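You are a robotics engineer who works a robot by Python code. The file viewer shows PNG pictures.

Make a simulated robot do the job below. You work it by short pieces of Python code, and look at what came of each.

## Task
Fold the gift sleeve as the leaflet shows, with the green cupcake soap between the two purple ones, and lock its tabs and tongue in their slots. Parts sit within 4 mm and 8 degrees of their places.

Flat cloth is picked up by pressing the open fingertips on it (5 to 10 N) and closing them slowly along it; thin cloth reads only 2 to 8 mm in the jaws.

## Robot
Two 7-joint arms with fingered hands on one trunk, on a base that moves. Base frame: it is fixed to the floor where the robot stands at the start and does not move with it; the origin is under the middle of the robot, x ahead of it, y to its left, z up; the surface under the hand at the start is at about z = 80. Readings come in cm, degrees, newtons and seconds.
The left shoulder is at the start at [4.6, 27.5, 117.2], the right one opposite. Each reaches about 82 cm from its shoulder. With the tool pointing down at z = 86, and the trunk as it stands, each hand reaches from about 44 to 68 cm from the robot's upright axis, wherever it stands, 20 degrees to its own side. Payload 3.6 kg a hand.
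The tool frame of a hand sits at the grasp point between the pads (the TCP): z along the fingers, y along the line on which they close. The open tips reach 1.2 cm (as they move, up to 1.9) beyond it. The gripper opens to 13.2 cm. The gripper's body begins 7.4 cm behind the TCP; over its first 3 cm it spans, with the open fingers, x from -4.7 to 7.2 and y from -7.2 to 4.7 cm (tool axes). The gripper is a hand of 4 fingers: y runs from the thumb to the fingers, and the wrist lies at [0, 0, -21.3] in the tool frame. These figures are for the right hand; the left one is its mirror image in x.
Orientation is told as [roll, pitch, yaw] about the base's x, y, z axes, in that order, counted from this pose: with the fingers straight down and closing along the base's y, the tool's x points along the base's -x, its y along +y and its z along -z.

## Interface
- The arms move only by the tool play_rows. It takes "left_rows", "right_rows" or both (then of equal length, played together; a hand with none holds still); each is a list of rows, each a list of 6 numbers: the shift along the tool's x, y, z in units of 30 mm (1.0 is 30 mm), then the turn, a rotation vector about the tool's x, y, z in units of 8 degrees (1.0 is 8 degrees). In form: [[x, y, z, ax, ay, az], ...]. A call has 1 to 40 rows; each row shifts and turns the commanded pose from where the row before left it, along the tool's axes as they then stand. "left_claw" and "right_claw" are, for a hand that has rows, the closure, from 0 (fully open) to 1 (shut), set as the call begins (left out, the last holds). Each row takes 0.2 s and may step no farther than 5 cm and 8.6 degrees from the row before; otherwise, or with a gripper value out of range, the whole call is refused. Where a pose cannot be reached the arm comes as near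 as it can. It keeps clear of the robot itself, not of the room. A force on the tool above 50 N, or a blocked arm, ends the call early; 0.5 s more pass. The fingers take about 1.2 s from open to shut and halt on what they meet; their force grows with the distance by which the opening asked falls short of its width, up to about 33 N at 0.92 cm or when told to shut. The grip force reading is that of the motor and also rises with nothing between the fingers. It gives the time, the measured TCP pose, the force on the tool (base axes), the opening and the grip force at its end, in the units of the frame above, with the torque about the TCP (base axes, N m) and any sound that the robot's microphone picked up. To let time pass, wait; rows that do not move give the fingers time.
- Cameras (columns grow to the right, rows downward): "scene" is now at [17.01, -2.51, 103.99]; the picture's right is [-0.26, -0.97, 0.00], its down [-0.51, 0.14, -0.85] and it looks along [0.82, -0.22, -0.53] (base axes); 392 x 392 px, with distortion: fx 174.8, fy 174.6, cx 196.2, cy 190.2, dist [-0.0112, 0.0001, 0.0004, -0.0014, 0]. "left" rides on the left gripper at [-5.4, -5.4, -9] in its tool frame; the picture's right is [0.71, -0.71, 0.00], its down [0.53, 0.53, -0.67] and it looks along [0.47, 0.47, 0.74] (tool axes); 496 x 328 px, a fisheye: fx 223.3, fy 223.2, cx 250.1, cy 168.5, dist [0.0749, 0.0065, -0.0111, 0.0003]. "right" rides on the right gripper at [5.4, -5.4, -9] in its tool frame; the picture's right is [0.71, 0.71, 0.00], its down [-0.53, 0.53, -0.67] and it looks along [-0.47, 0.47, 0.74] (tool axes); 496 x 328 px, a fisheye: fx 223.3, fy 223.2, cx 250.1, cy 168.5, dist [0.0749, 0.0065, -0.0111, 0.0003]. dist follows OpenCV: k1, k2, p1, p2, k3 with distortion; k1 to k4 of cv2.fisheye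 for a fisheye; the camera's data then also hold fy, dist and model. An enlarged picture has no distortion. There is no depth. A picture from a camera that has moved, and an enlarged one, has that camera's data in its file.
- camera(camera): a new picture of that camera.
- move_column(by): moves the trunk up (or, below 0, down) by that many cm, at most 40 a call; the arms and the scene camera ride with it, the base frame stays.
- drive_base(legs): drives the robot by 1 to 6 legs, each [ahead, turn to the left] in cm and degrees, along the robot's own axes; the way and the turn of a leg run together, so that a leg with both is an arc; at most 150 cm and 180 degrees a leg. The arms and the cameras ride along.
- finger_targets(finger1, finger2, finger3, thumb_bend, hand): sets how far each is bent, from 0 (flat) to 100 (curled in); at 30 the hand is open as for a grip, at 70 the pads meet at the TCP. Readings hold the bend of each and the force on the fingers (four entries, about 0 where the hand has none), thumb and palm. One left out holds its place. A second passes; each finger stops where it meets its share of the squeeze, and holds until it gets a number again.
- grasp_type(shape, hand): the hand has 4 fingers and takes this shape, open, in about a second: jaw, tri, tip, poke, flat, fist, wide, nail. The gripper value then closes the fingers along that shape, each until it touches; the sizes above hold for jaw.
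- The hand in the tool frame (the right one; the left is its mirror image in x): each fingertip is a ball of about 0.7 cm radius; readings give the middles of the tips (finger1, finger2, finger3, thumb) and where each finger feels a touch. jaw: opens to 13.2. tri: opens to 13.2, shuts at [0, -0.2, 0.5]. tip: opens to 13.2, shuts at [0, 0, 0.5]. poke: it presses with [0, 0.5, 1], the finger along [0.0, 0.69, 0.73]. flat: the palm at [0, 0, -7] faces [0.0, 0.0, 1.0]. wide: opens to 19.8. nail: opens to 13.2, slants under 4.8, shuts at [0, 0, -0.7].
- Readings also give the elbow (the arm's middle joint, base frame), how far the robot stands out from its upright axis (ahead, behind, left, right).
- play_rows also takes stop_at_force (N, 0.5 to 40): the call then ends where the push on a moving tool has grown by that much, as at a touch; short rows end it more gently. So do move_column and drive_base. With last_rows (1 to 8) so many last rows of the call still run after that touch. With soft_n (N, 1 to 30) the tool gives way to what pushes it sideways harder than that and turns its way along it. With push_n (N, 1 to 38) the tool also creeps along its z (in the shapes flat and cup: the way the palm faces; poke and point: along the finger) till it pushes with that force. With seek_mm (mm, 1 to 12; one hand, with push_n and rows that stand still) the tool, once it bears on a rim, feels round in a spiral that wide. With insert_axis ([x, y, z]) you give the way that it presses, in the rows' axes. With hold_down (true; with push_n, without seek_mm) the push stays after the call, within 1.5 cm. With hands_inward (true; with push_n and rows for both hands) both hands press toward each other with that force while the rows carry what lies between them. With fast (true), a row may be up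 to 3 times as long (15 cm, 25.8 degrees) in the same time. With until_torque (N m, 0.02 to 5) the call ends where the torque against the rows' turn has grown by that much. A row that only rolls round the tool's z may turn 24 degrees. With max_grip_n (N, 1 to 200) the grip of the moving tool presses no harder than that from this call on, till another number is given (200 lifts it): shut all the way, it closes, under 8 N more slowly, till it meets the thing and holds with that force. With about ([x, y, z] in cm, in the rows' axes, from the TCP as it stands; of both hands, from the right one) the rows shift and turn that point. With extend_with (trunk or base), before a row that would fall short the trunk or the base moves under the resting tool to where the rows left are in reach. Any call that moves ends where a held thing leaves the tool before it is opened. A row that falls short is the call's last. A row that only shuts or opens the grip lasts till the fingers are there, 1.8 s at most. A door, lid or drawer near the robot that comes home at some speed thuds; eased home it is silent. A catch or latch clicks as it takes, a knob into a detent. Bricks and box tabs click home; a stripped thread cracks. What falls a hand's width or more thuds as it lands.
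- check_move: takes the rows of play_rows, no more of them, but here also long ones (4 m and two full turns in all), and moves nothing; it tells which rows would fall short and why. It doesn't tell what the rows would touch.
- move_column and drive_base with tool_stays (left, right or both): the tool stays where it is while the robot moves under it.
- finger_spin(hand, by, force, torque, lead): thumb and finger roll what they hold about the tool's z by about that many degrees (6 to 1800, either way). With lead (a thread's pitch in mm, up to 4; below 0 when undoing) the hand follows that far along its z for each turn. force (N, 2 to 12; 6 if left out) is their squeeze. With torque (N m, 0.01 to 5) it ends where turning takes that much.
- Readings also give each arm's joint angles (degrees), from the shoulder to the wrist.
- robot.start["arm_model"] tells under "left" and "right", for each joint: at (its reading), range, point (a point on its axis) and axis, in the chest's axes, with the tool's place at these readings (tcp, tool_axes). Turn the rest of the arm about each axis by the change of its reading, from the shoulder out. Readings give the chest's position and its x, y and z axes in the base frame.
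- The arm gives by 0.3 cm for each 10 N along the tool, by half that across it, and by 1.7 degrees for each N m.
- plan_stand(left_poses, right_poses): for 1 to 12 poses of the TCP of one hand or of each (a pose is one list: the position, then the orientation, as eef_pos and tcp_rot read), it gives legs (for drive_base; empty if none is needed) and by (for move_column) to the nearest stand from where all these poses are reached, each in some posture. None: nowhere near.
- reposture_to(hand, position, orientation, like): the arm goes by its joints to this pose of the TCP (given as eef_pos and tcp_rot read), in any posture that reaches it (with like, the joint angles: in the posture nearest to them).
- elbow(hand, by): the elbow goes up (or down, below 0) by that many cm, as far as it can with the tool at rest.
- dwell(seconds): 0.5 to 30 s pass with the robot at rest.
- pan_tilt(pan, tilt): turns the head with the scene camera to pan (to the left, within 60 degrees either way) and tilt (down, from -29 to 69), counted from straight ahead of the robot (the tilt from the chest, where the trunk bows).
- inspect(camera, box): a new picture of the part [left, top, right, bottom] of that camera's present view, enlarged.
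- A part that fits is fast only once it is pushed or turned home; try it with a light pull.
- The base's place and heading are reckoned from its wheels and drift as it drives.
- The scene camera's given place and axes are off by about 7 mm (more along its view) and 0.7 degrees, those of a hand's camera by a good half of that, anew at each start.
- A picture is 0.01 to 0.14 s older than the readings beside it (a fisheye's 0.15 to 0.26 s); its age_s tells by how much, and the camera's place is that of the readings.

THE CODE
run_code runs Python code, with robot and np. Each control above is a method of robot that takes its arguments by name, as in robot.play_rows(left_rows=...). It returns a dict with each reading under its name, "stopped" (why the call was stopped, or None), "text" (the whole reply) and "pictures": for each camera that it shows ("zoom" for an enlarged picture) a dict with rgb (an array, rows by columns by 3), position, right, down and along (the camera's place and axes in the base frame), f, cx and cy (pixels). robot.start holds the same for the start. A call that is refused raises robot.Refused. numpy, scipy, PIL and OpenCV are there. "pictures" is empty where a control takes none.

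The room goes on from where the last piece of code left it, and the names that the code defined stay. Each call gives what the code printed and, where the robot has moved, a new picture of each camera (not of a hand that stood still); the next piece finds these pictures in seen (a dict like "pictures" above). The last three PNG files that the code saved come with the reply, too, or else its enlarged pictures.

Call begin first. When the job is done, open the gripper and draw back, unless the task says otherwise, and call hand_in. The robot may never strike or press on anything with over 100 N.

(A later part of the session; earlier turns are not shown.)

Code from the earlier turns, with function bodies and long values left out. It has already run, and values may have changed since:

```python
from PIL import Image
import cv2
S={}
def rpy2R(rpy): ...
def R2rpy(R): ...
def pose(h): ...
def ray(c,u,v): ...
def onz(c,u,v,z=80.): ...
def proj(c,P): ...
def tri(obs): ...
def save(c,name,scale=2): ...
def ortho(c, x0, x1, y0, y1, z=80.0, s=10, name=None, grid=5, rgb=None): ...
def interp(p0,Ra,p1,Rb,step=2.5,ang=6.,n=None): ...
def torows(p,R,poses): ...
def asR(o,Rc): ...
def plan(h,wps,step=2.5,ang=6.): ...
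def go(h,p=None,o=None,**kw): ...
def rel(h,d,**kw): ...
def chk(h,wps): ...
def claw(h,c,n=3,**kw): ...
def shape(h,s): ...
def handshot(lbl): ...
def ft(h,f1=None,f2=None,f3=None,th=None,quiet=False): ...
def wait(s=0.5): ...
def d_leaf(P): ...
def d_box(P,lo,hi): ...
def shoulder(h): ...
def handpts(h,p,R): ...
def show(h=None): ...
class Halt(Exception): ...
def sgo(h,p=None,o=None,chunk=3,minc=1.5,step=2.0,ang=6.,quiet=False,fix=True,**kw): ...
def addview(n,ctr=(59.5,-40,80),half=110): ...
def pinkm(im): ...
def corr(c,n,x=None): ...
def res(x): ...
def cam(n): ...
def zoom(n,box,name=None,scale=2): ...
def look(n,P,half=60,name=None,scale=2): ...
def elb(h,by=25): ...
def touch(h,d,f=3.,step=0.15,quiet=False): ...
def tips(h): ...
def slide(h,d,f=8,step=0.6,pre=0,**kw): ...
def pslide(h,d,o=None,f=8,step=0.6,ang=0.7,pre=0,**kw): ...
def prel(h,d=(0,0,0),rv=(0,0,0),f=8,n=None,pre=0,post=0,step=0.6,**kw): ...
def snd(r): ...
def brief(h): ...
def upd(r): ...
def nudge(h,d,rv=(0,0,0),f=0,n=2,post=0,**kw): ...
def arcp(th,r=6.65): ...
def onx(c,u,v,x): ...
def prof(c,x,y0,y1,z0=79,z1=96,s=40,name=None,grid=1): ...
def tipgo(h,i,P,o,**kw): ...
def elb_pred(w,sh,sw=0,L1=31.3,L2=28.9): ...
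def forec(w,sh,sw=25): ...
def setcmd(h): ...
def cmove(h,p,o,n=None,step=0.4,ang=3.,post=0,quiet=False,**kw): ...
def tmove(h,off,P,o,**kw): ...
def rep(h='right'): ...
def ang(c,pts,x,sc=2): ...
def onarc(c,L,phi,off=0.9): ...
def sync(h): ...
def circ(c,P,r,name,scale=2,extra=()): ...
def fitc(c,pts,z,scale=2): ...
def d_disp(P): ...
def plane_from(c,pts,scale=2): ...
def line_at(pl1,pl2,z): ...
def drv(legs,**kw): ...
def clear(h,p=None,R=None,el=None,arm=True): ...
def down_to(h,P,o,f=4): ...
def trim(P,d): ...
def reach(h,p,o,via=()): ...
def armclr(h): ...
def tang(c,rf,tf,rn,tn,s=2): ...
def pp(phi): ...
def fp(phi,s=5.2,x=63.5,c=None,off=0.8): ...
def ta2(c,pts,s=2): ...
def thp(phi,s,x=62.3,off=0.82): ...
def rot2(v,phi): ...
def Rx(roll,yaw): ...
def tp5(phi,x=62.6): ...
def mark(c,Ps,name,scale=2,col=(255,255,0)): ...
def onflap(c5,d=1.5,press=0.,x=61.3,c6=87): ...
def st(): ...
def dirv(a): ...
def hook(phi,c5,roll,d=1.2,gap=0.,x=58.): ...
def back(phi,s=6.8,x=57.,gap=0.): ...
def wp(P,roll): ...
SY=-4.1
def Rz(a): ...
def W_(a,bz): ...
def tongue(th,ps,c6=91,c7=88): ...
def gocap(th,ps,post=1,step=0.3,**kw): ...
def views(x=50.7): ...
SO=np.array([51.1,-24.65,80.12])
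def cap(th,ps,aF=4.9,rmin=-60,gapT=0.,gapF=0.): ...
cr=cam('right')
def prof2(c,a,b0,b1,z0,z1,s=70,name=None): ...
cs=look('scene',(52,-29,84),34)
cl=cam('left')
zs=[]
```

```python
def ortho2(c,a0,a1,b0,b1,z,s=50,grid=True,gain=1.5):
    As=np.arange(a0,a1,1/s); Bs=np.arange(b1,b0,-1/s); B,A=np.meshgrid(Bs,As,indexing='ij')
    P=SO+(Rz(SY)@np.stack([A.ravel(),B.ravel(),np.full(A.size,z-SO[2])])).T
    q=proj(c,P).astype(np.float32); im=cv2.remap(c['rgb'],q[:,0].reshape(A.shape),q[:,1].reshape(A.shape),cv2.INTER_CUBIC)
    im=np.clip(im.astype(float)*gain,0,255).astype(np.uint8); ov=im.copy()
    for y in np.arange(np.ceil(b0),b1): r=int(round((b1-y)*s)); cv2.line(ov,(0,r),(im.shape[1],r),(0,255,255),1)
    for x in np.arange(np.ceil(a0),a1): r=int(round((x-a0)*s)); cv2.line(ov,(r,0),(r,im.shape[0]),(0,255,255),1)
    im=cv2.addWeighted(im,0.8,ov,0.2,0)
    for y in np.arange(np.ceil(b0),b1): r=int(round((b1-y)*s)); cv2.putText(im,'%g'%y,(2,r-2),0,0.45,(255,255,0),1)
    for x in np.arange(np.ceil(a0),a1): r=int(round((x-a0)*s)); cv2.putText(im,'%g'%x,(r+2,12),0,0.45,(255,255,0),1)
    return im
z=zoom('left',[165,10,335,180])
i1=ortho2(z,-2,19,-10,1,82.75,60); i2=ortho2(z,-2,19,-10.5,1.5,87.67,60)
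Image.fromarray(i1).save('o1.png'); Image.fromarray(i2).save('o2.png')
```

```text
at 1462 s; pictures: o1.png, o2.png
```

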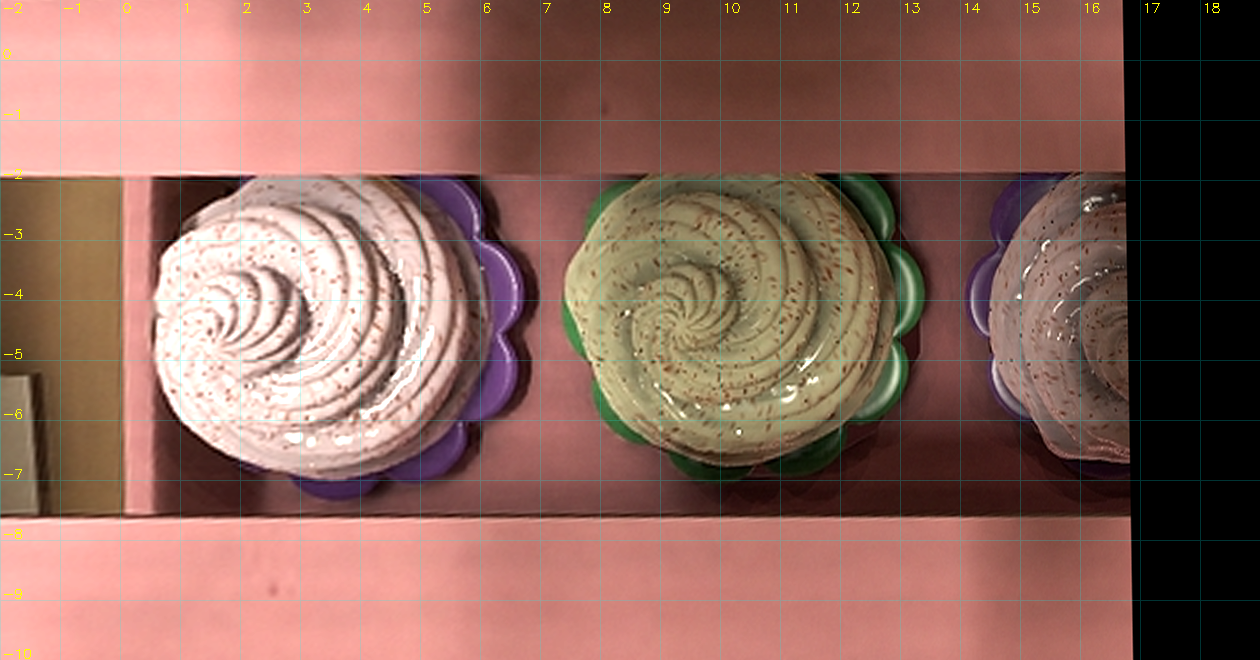

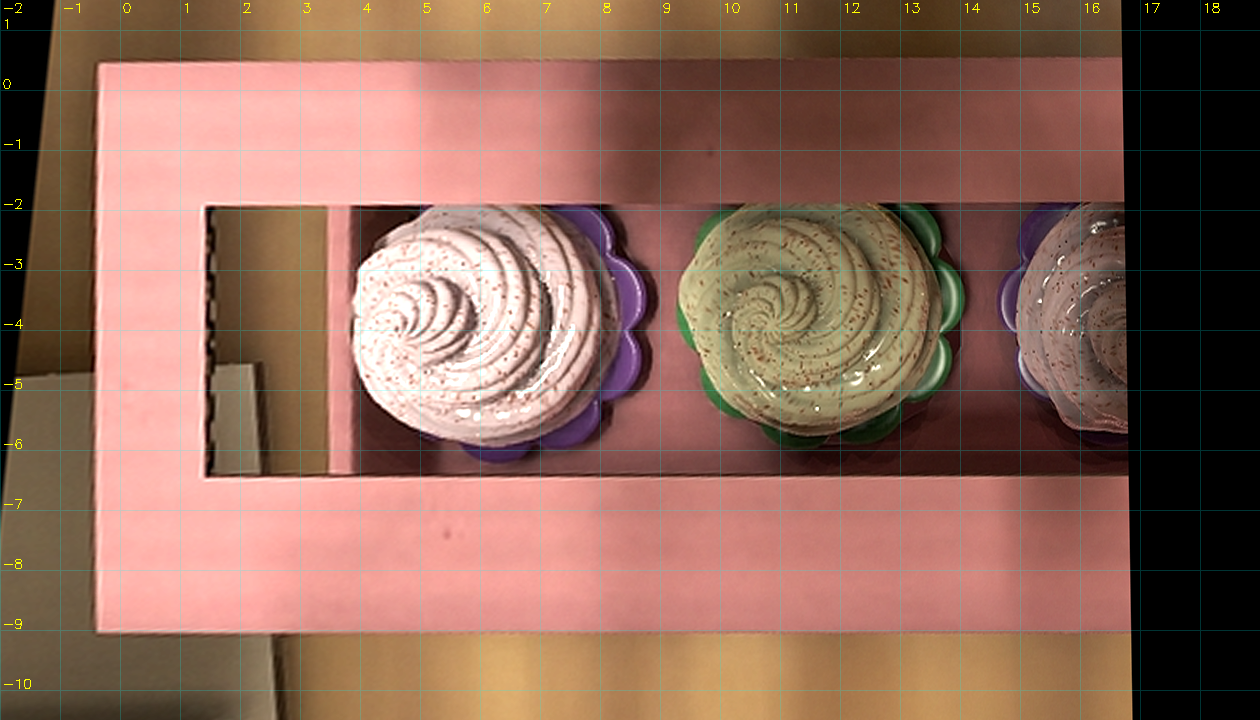

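```python
zs=look('scene',W_(3,(-4.6,2.3)),30)
j1=ortho2(zs,-1.5,7.5,-10,1,82.3,80,gain=2.0); j2=ortho2(zs,-1.5,7.5,-10,1,82.75,80,gain=2.0)
Image.fromarray(np.hstack([j1,j2])).save('o1.png')
print(zs['position'])
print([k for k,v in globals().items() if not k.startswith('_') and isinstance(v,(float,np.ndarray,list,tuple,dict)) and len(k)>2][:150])
```

```text
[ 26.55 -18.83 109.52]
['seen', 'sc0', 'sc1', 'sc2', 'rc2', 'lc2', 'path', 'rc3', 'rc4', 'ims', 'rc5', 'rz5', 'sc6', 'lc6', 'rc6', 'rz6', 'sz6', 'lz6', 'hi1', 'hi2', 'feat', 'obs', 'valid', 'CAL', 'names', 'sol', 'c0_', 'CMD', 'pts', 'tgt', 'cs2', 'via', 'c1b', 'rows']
at 1462 s; pictures: o1.png
```

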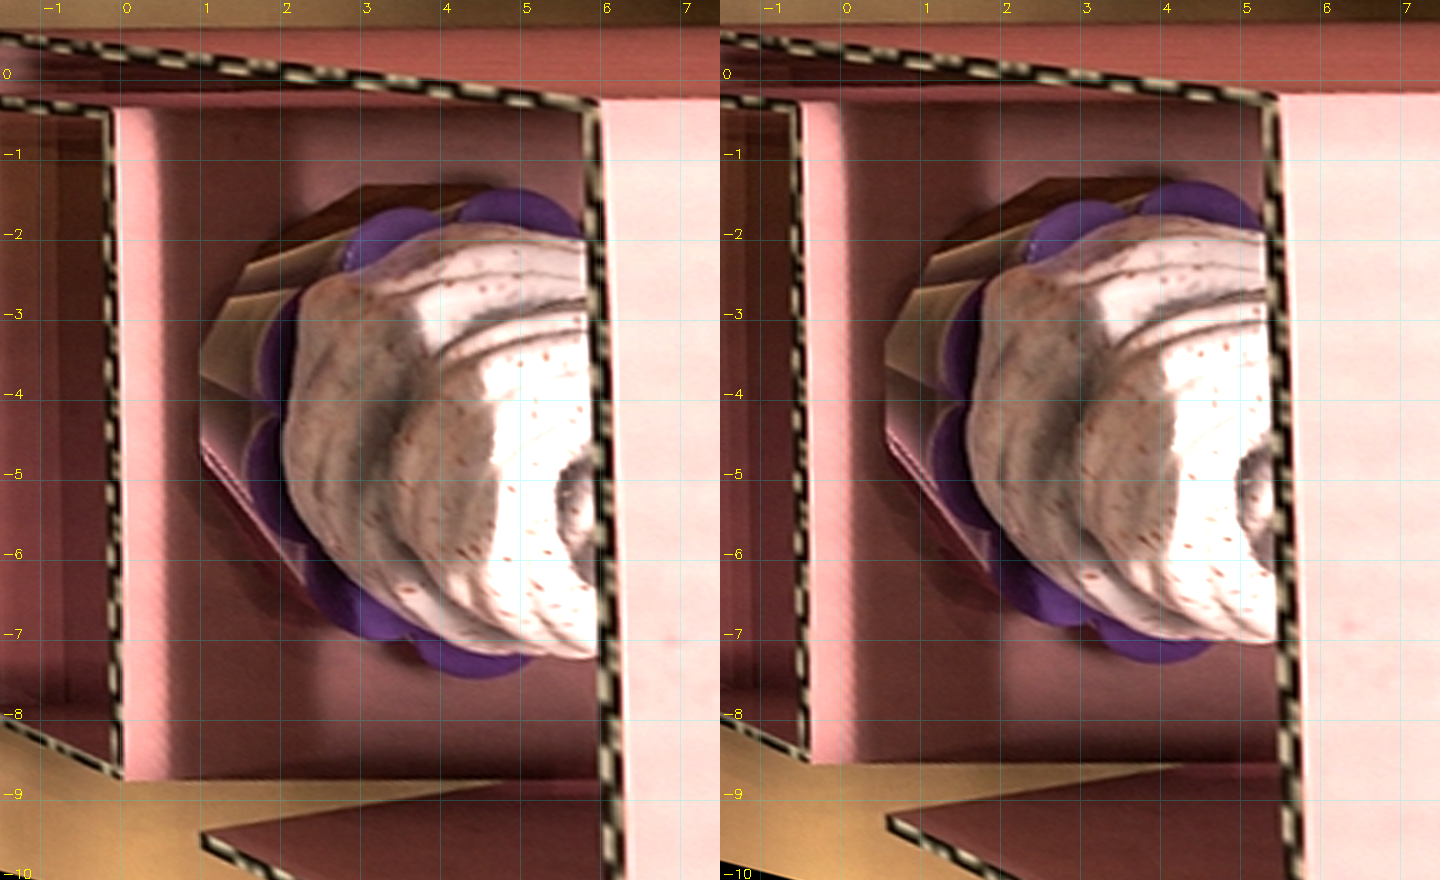

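```python
sgo('left',(60,-20,101),Rx(-15,15),quiet=True)
ft('left',58,8,58,58); F2O=np.array(S['left_fingertips'][1]); print(F2O)
RN=Rz(SY)@Rx(-69,0); ax=Rz(SY)@np.array([0,np.sin(np.radians(24)),np.cos(np.radians(24))])
PN=W_(7.03,(-7.15,83.25-SO[2])); print(PN)
ws=[(PN+ax*12-Rz(SY)@Rx(-45,0)@F2O,Rz(SY)@Rx(-45,0)),(PN+ax*8-RN@F2O,RN),(PN-RN@F2O,RN)]
for p,R in ws: print(np.round(p,1),clear('left',p,R,arm=False),np.round(p+R@[0,0,-21.3],1))
chk('left',ws)
```

```text
left tips [[-4.09, 0.04, 0.97], [0.0, 9.37, -0.77], [4.03, -0.04, 0.97], [0.03, -2.75, 0.55]] bend [48.0, 9.0, 48.0, 57.0] ff [0.0, 0.0, 0.0, 0.0, 0.0, 0.0]
[ 0.    9.37 -0.77]
[ 57.6  -32.28  83.25]
[ 57.4 -34.6 100.3] (9.1, 'hand-leaf') [ 58.5 -19.5 115.4]
[ 57.5 -33.1  99. ] (10.4, 'hand-leaf') [ 59.  -13.3 106.7]
[ 57.3 -36.4  91.7] (10.2, 'hand-leaf') [ 58.7 -16.5  99.4]
7 every row is in reach
left fingertips at the last pose, as now bent (base frame): [[61.4, -37.7, 91.3], [57.7, -32.3, 83.2], [53.3, -37.1, 91.3], [57.3, -38.0, 94.0]]
at 1465 s; pictures: scene, left
```

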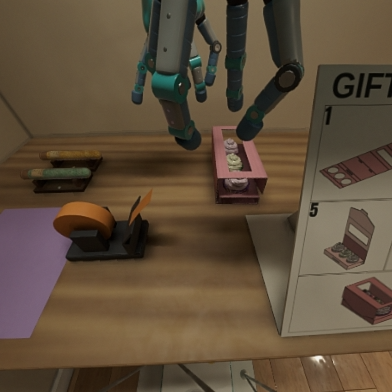

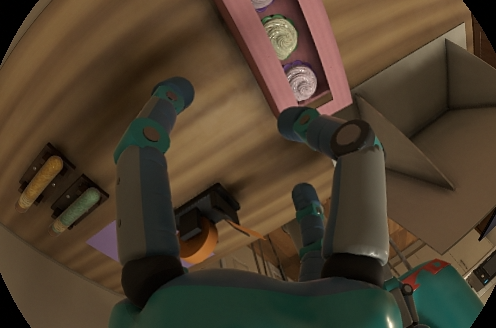

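```python
sgo('left',ws[0][0],ws[0][1],quiet=True); sgo('left',ws[1][0],RN); print(tips('left'))
setcmd('left'); tmove('left',F2O,PN+ax*5.8,RN,post=3); print(tips('left')[1])
zs=look('scene',W_(6,(-4.6,7)),45,'z2.png')
prof2(zs,7.0,-11,2,2,16,55,'p2.png')
```

```text
left pos [57.42, -33.11, 99.09] rot [-68.9, 0.1, -3.9] F [0.1, 0.4, -0.1] w 2.5 ff [0.0, 0.0, 0.1, 0.0, 0.1, 0.0] elb [42.58, 10.71, 108.6] clr (10.6, 'hand-leaf')
[[ 60.12 -33.77  98.91]
 [ 57.68 -29.03  90.63]
 [ 54.54 -33.39  98.92]
 [ 57.29 -34.61 101.46]]
l p [57.43, -34.0, 96.95] F [0.4, 0.1, -0.5] ff [0.0, 0.0, 0.1, 0.0, 0.0, 0.0] touch None | other F [1.6, -0.1, 0.1]
[ 57.75 -29.91  88.49]
at 1473 s; pictures: scene, left, z2.png, p2.png
```

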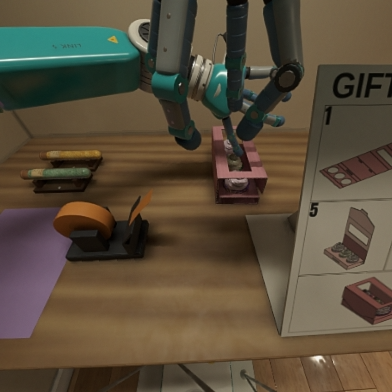

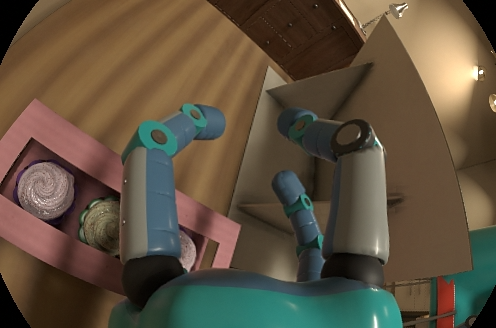

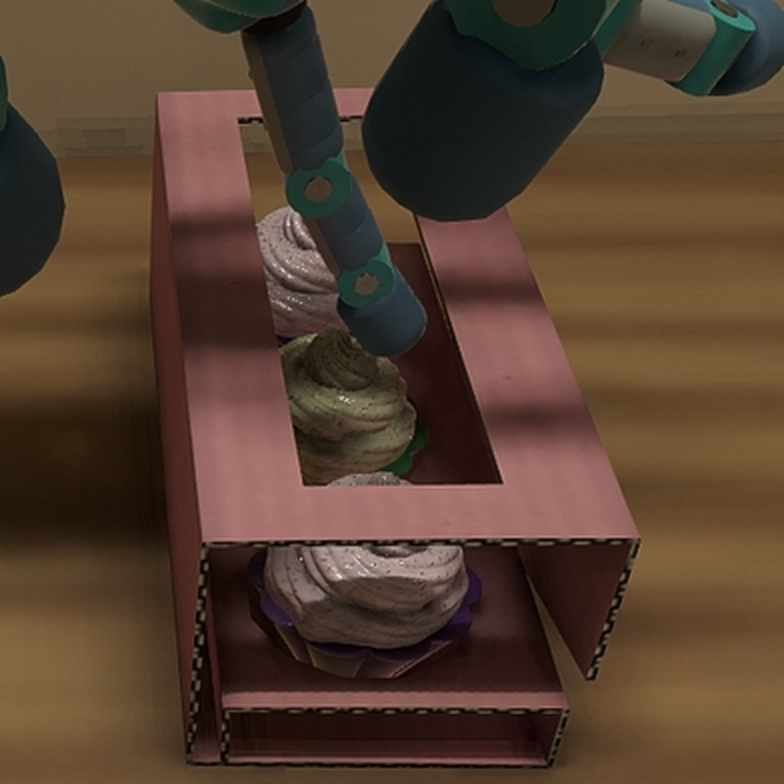

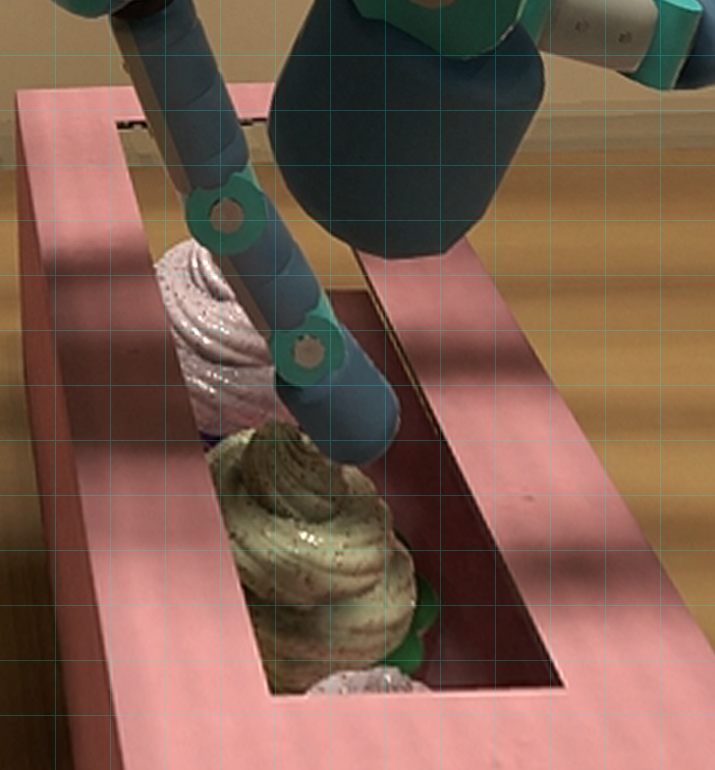

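```python
for d in [4.5,3.3,2.2,1.2,0.6,0.12]:
    tmove('left',F2O,PN+ax*d,RN,post=2,quiet=True,step=0.3); print(d,tips('left')[1],S['left_finger forces'])
    if max(S['left_finger forces'])>0.45: break
def soapview(name='o1.png'):
    zs=look('scene',W_(3,(-4.6,2.3)),30)
    j1=ortho2(zs,-1.5,7.5,-10,1,82.3,80,gain=2.0); j2=ortho2(zs,-1.5,7.5,-10,1,82.75,80,gain=2.0)
    Image.fromarray(np.hstack([j1,j2])).save(name)
soapview()
zs=look('scene',W_(6,(-4.6,5)),40,'z2.png')
```

```text
4.5 [ 57.79 -30.55  87.39] [0.0, 0.1, 0.0, 0.0, 0.0, 0.0]
3.3 [ 57.75 -30.8   86.21] [0.1, 0.0, 0.0, 0.0, 0.0, 0.0]
2.2 [ 57.8  -31.24  85.27] [0.1, 0.0, 0.0, 0.0, 0.1, 0.0]
1.2 [ 57.66 -31.71  84.28] [0.1, 0.1, 0.1, 0.1, 0.0, 0.0]
0.6 [ 57.68 -31.9   83.77] [0.0, 0.1, 0.0, 0.0, 0.1, 0.1]
0.12 [ 57.67 -32.06  83.33] [0.1, 0.0, 0.0, 0.0, 0.0, 0.1]
at 1480 s; pictures: scene, left, o1.png, z2.png
```

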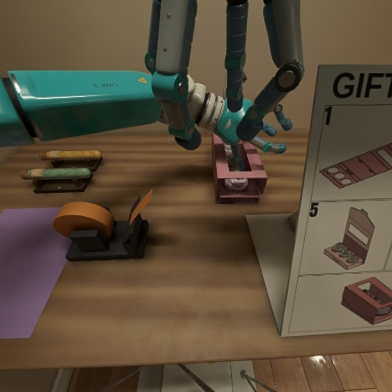

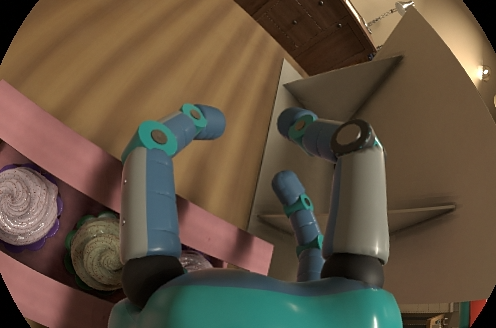

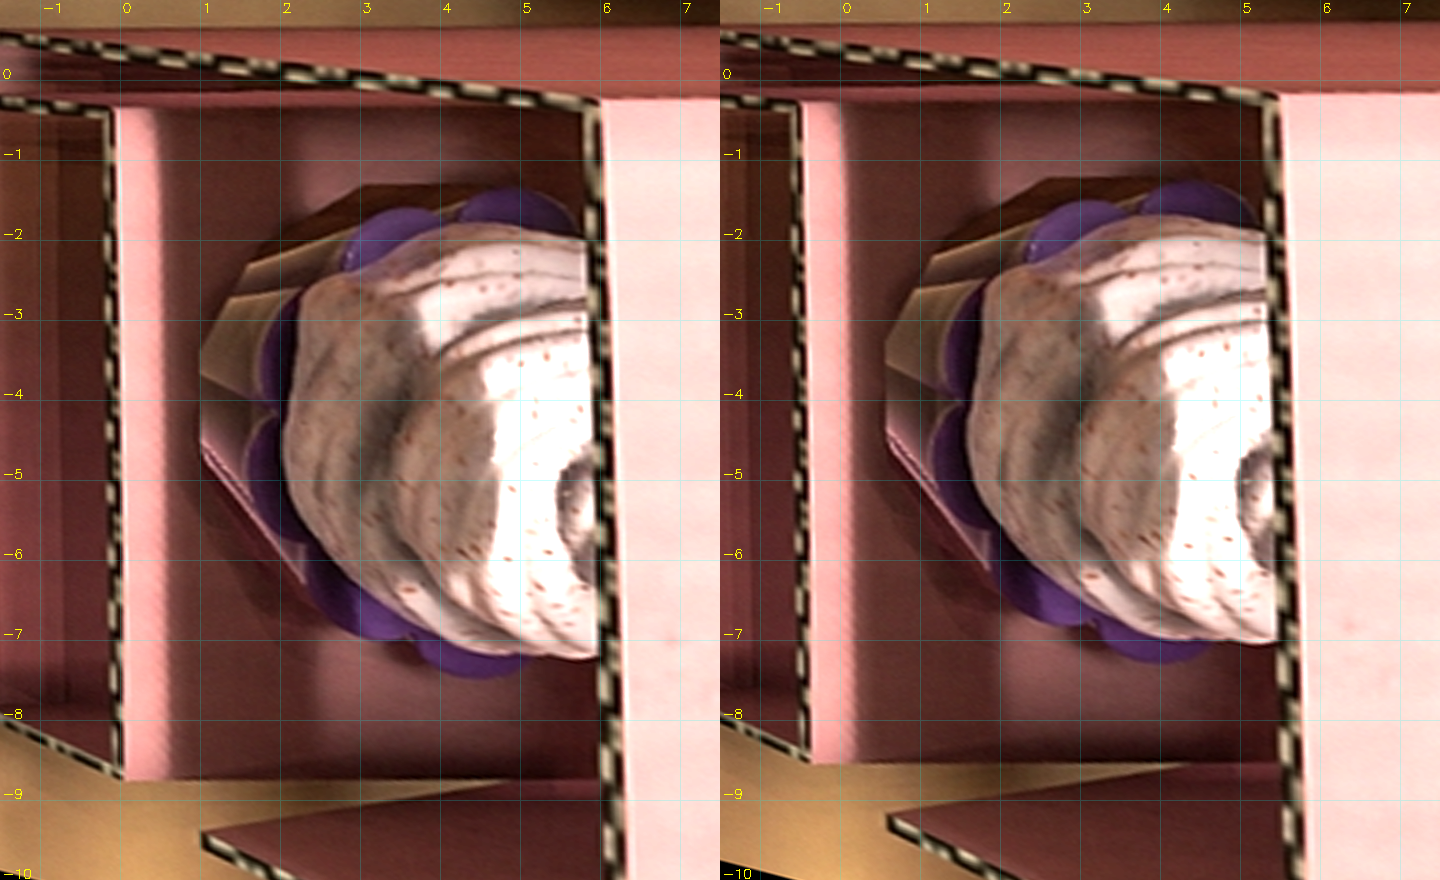

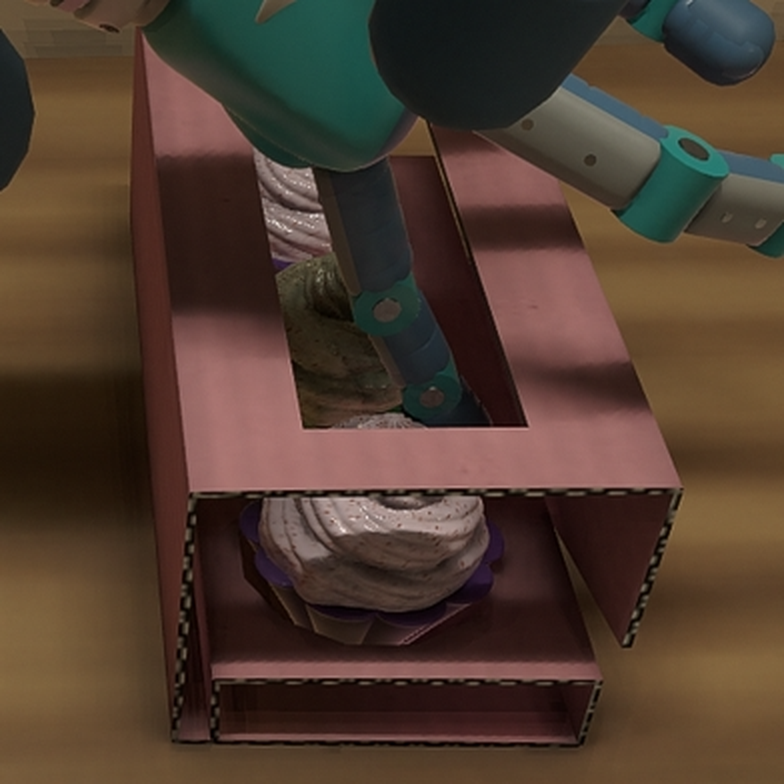

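```python
def oimg():
    zs=look('scene',W_(3,(-4.6,2.3)),30)
    As=np.arange(-1.5,7.5,1/80); Bs=np.arange(1,-10,-1/80); B,A=np.meshgrid(Bs,As,indexing='ij')
    P=SO+(Rz(SY)@np.stack([A.ravel(),B.ravel(),np.full(A.size,82.75-SO[2])])).T
    q=proj(zs,P).astype(np.float32); return cv2.remap(zs['rgb'],q[:,0].reshape(A.shape),q[:,1].reshape(A.shape),cv2.INTER_CUBIC).astype(np.float32)
REF=oimg()
def box(a0,a1,b1,b0): return int((1-b1)*80),int((1-b0)*80),int((a0+1.5)*80),int((a1+1.5)*80)
def trk(im,bx,m=55):
    r0,r1,c0,c1=bx; t=REF[r0:r1,c0:c1]; res=cv2.matchTemplate(np.pad(im,((m,m),(m,m),(0,0)),mode='edge')[r0:r1+2*m,c0:c1+2*m],t,cv2.TM_CCOEFF_NORMED)
    _,v,_,(x,y)=cv2.minMaxLoc(res); return np.round([(x-m)/80,-(y-m)/80,v],2)
BX={'nearrim':box(1.3,2.6,-3.0,-5.6),'left':box(3.0,4.6,-1.45,-2.6),'right':box(3.0,4.5,-6.3,-7.4),'tray':box(-0.9,0.3,-7.5,-8.9)}
def track():
    im=oimg(); return {k:trk(im,b) for k,b in BX.items()}
pd=Rz(SY)@np.array([-0.79,0.615,0]); P0=PN+ax*0.12; dist=0
for k in range(9):
    dist+=0.2 if k<1 else 0.12
    tmove('left',F2O,P0+pd*dist,RN,n=1,post=3,quiet=True); T=track()
    print(round(dist,2),tips('left')[1],S['left_finger forces'][1],{k:list(v) for k,v in T.items()})
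    if np.hypot(*T['nearrim'][:2])>0.2 or S['left_finger forces'][1]>1.2: break
soapview()
```

```text
0.2 [ 57.52 -31.94  83.29] 0.1 {'nearrim': [np.float64(0.0), np.float64(0.0), np.float64(1.0)], 'left': [np.float64(0.0), np.float64(0.0), np.float64(1.0)], 'right': [np.float64(0.0), np.float64(0.0), np.float64(1.0)], 'tray': [np.float64(0.0), np.float64(0.0), np.float64(1.0)]}
0.32 [ 57.48 -31.87  83.31] 0.0 {'nearrim': [np.float64(0.0), np.float64(0.0), np.float64(1.0)], 'left': [np.float64(0.0), np.float64(0.0), np.float64(1.0)], 'right': [np.float64(-0.01), np.float64(0.0), np.float64(0.99)], 'tray': [np.float64(0.0), np.float64(0.0), np.float64(1.0)]}
0.44 [ 57.38 -31.84  83.33] 0.0 {'nearrim': [np.float64(0.0), np.float64(0.0), np.float64(1.0)], 'left': [np.float64(-0.01), np.float64(0.0), np.float64(1.0)], 'right': [np.float64(-0.01), np.float64(0.0), np.float64(0.99)], 'tray': [np.float64(0.0), np.float64(0.0), np.float64(1.0)]}
0.56 [ 57.3  -31.77  83.4 ] 0.1 {'nearrim': [np.float64(0.0), np.float64(0.0), np.float64(1.0)], 'left': [np.float64(0.0), np.float64(0.0), np.float64(0.99)], 'right': [np.float64(-0.01), np.float64(0.0), np.float64(0.99)], 'tray': [np.float64(0.0), np.float64(0.0), np.float64(1.0)]}
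0.68 [ 57.25 -31.56  83.32] 0.0 {'nearrim': [np.float64(0.0), np.float64(0.0), np.float64(1.0)], 'left': [np.float64(0.0), np.float64(0.0), np.float64(0.99)], 'right': [np.float64(-0.01), np.float64(0.0), np.float64(0.99)], 'tray': [np.float64(0.0), np.float64(0.0), np.float64(1.0)]}
0.8 [ 57.18 -31.46  83.17] 0.4 {'nearrim': [np.float64(-0.18), np.float64(0.16), np.float64(0.98)], 'left': [np.float64(-0.22), np.float64(0.18), np.float64(0.98)], 'right': [np.float64(-0.16), np.float64(0.18), np.float64(0.97)], 'tray': [np.float64(0.0), np.float64(0.0), np.float64(1.0)]}
at 1486 s; pictures: scene, left, o1.png
```

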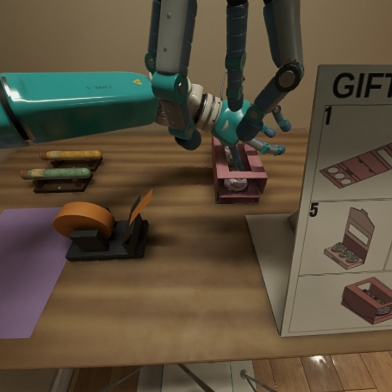

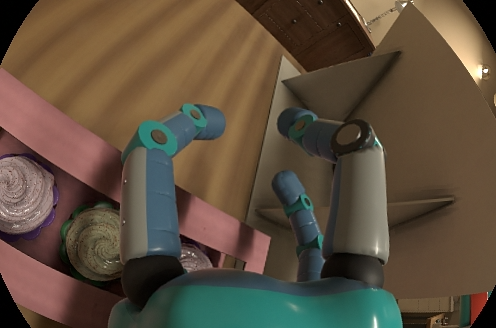

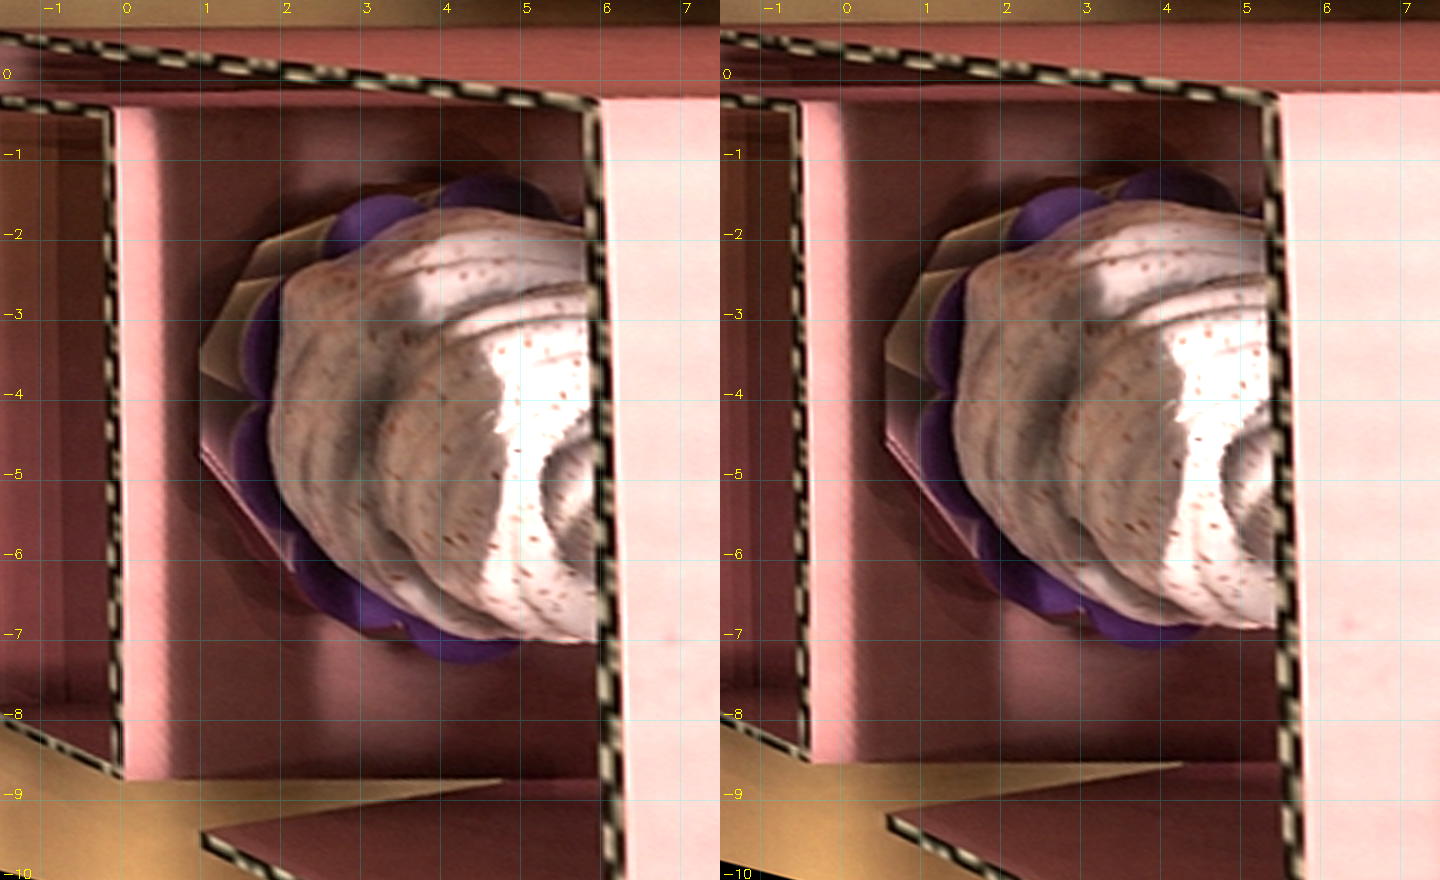

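```python
fmt=lambda T:{k:[float(x) for x in v] for k,v in T.items()}
Pn=P0+pd*dist+Rz(SY)@np.array([-0.1,0.0,0.03])
tmove('left',F2O,Pn,RN,n=1,post=3,quiet=True); print(tips('left')[1],S['left_finger forces'][1],fmt(track()))
tmove('left',F2O,P0+pd*0.1+np.array([0,0,0.1]),RN,n=3,post=3,quiet=True); print(tips('left')[1],S['left_finger forces'][1],fmt(track()))
soapview()
```

```text
[ 57.18 -31.6   83.3 ] 0.0 {'nearrim': [-0.18, 0.16, 0.98], 'left': [-0.22, 0.16, 0.97], 'right': [-0.18, 0.18, 0.97], 'tray': [0.0, 0.0, 1.0]}
[ 57.72 -32.09  83.41] 0.0 {'nearrim': [-0.18, 0.16, 0.98], 'left': [-0.21, 0.18, 0.98], 'right': [-0.15, 0.18, 0.98], 'tray': [0.0, 0.0, 1.0]}
at 1488 s; pictures: scene, left, o1.png
```

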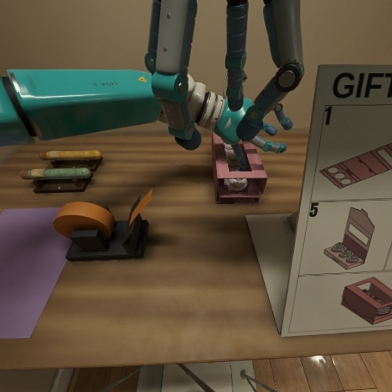

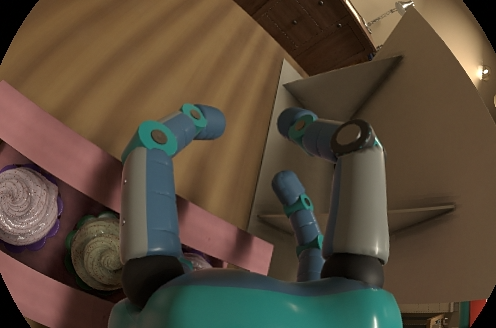

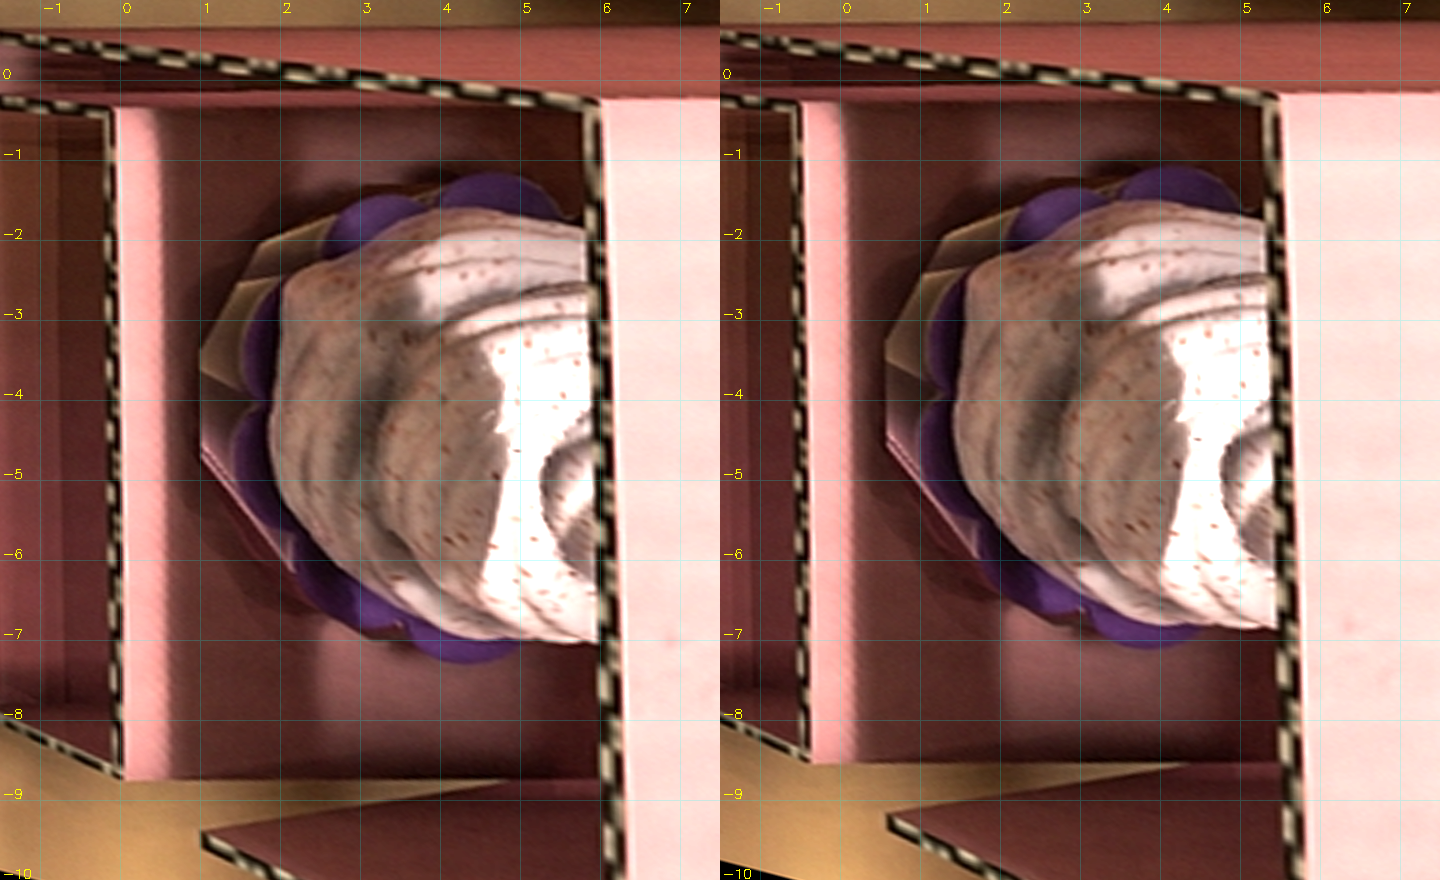

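```python
for d in [1.2,2.5,4.0,5.8,9]:
    tmove('left',F2O,PN+ax*d,RN,post=1,quiet=True,step=0.4); print(d,tips('left')[1],S['left_finger forces'][1])
sgo('left',ws[0][0],ws[0][1],quiet=True); sgo('left',(59.5,-27,101),Rx(-12,15),quiet=True)
print(fmt(track()))
shape('left','tip')
sgo('left',(63.5,-28.5,98),Rx(-12,42)); robot.dwell(seconds=0.5)
cl=cam('left'); print(cl['position'])
u=proj(cl,[W_(10.7,(-4.5,4))])[0]; print(u)
z=zoom('left',[u[0]-95,max(u[1]-95,0),u[0]+95,max(u[1]-95,0)+190])
i1=ortho2(z,-2,23,-10,1,82.75,55); i2=ortho2(z,-2,23,-10.5,1.5,87.67,55)
Image.fromarray(i1).save('o1.png'); Image.fromarray(i2).save('o2.png')
```

```text
1.2 [ 57.9  -31.67  84.1 ] 0.0
2.5 [ 57.91 -31.05  85.25] 0.0
4.0 [ 57.92 -30.37  86.71] 0.1
5.8 [ 58.03 -29.72  88.28] 0.1
9 [ 57.92 -28.46  91.33] 0.0
{'nearrim': [-0.19, 0.18, 0.98], 'left': [-0.22, 0.18, 0.98], 'right': [-0.15, 0.18, 0.97], 'tray': [0.0, 0.0, 1.0]}
left tip tips [[-9.46, 0.0, -0.77], [0.04, 7.29, 0.55], [9.4, -0.01, -0.74], [0.07, -7.18, 0.67]] bend [7.0, 30.0, 8.0, 30.0] w 13.14
left pos [63.36, -28.52, 98.0] rot [-9.0, 7.9, 41.3] F [-0.1, 0.3, 0.1] w 13.19 ff [0.0, 0.0, 0.1, 0.0, 0.1, 0.0] elb [44.91, -2.1, 123.28] clr (10.5, 'hand-wall')
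[ 71.   -27.16 107.77]
[237.48  94.99]
at 1503 s; pictures: scene, left, o1.png, o2.png
```

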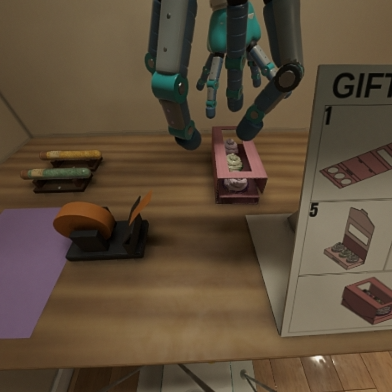

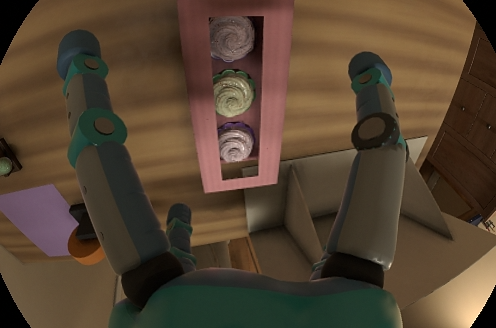

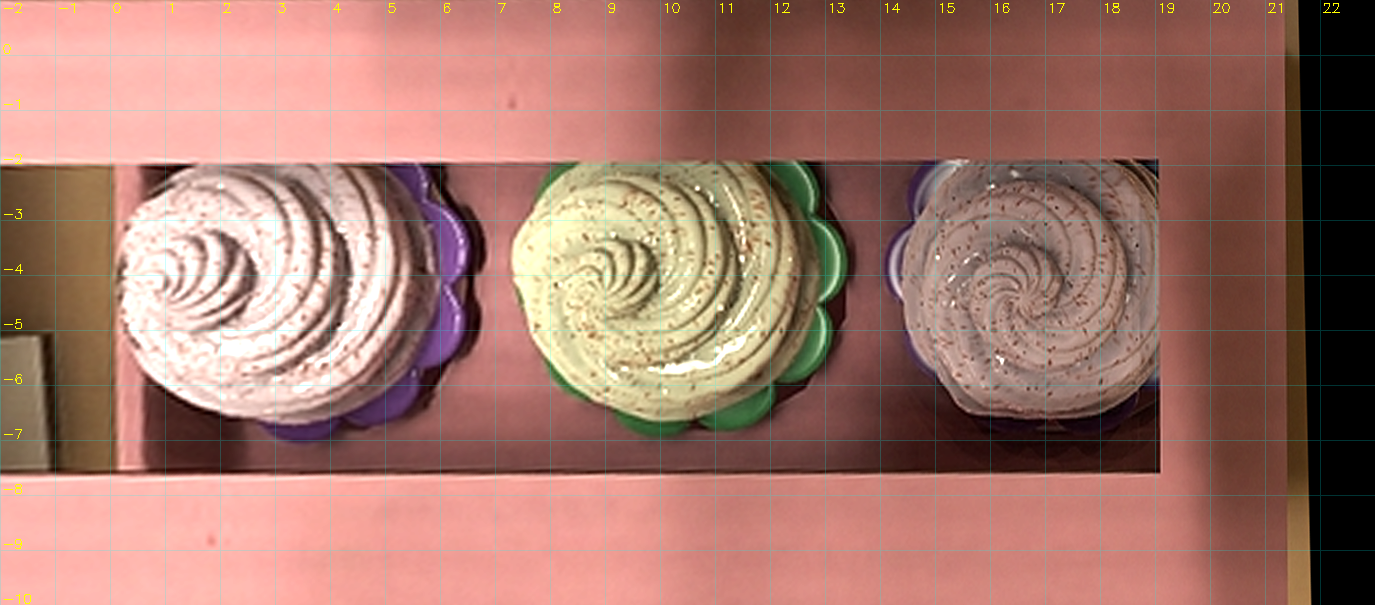

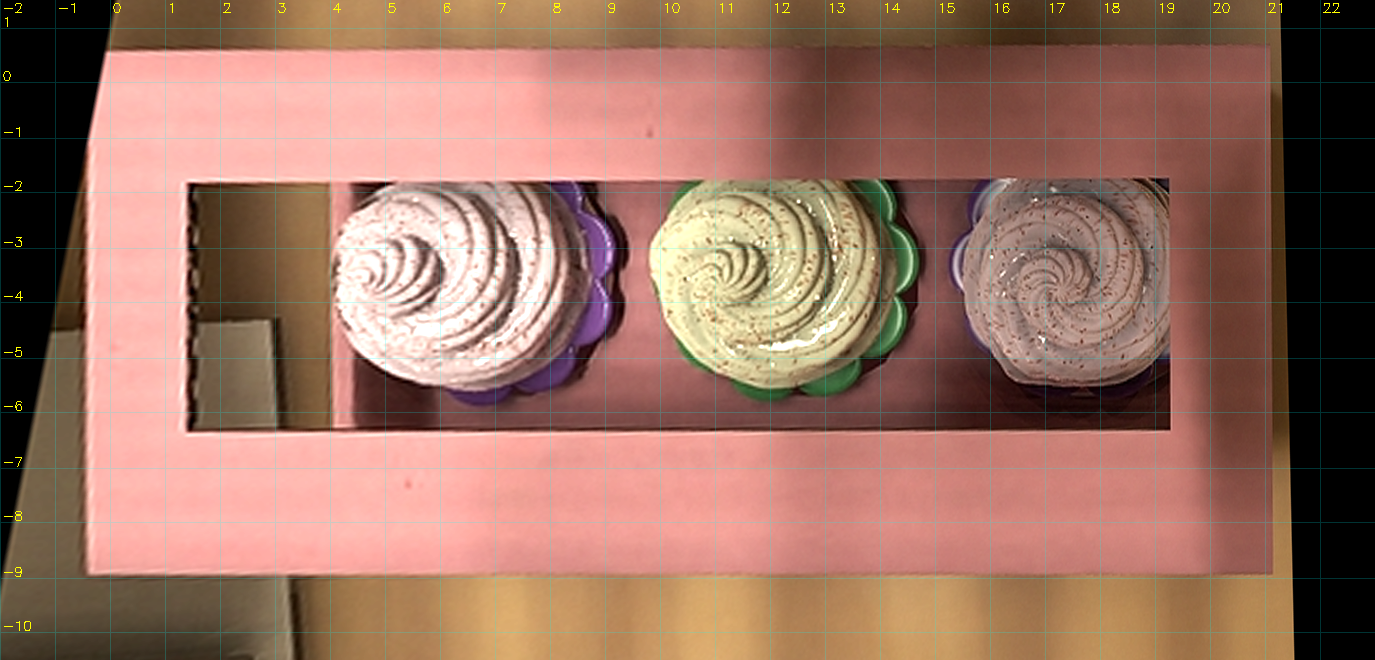

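```python
sgo('left',(60,-15,103),Rx(-5,10),quiet=True); sgo('left',(55,6,106),(0,0,0))
shape('left','jaw')
reach('right',np.array([44,-24,118.]),(0,0,-33))
sgo('right',(43,-21,112),(0,0,-33),minc=1.5); 
shape('right','jaw'); show()
r=upd(robot.dwell(seconds=3)); print(r.get('heard'))
cs=cam('scene'); save(cs,'s.png',2)
zs=look('scene',W_(6,(-4.6,4)),42,'z2.png')
```

```text
left pos [54.96, 5.94, 105.96] rot [-0.2, -0.3, -0.1] F [-0.1, -0.4, 0.6] w 13.19 ff [0.0, 0.0, 0.0, 0.0, 0.0, 0.0] elb [38.37, 29.16, 132.53] clr (2.5, 'upper-wall')
left jaw tips [[-7.37, 0.02, 0.47], [0.04, 7.29, 0.55], [7.23, 0.0, 0.53], [-0.07, -7.28, 0.53]] bend [29.0, 30.0, 29.0, 28.0] w 13.19
right [ 44. -24. 118.] (0, 0, -33) every row is in reach
right pos [43.04, -20.96, 111.94] rot [0.0, -0.2, -33.3] F [0.0, -0.4, 0.5] w 2.96 ff [0.1, 0.0, 0.1, 0.0, 0.0, 0.0] elb [37.61, -46.69, 145.4] clr (7.3, 'hand-leaf')
right jaw tips [[6.86, 0.0, 0.5], [0.03, 6.97, 0.51], [-7.17, -0.01, 0.49], [0.07, -7.18, 0.51]] bend [32.0, 31.0, 31.0, 33.0] w 12.37
left pos [55.01, 5.96, 105.94] rot [-0.2, -0.3, -0.1] F [0.1, -0.5, 0.7] w 13.18 ff [0.0, 0.0, 0.1, 0.1, 0.1, 0.0] elb [38.64, 29.69, 132.58] clr (2.0, 'upper-wall')
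right pos [43.14, -21.1, 112.07] rot [0.0, -0.2, -33.3] F [-0.3, -0.6, 1.6] w 12.37 ff [0.0, 0.1, 0.1, 0.0, 0.0, 0.1] elb [37.5, -46.64, 145.59] clr (6.3, 'hand-leaf')
None
at 1516 s; pictures: scene, right, left, s.png, z2.png
```

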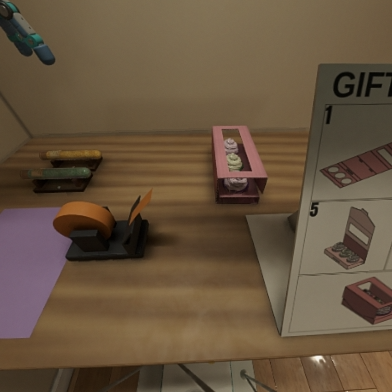

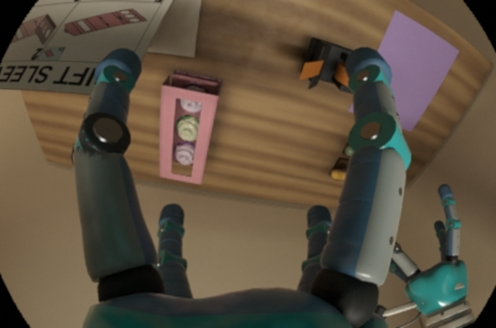

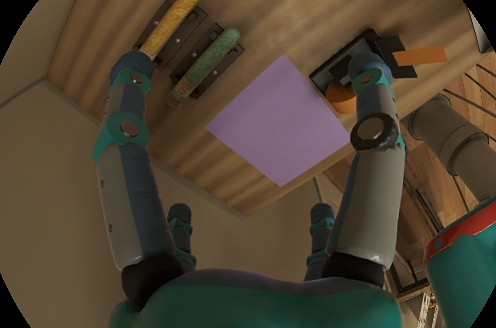

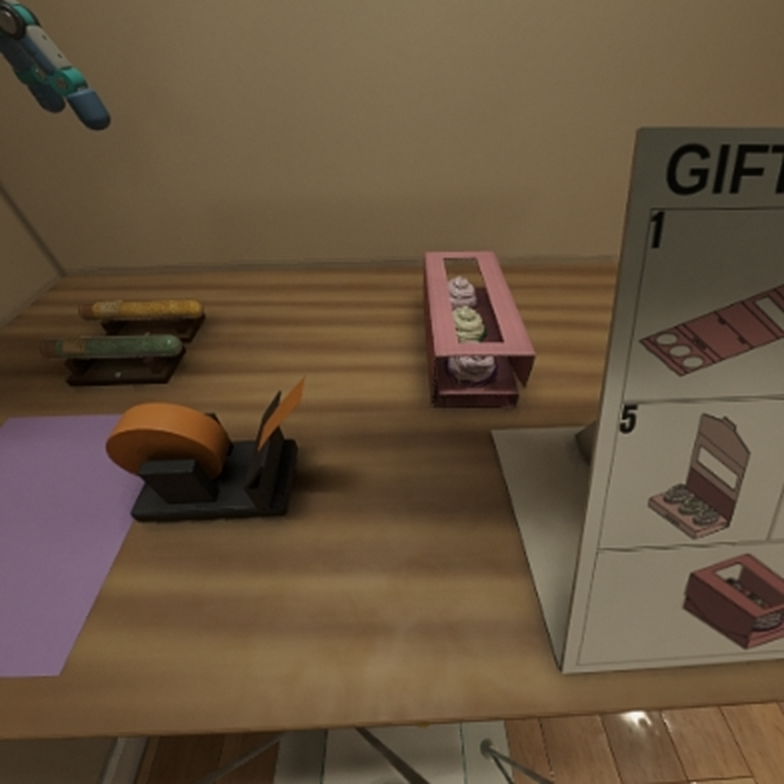

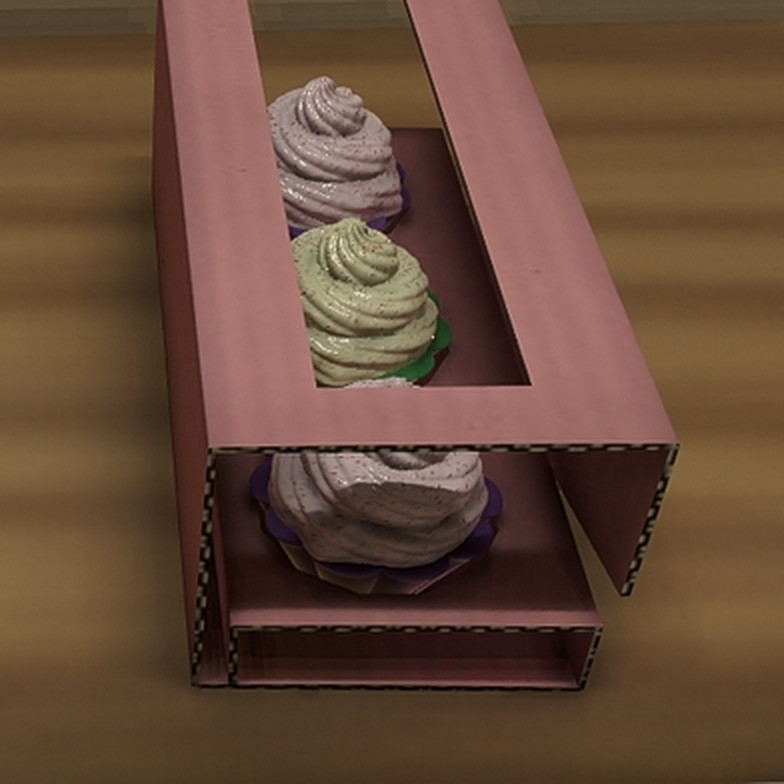

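```python
r=upd(robot.pan_tilt(pan=-45,tilt=38)); cs=cam('scene'); save(cs,'s.png',2.5)
```

```text
at 1518 s; pictures: scene, s.png
```

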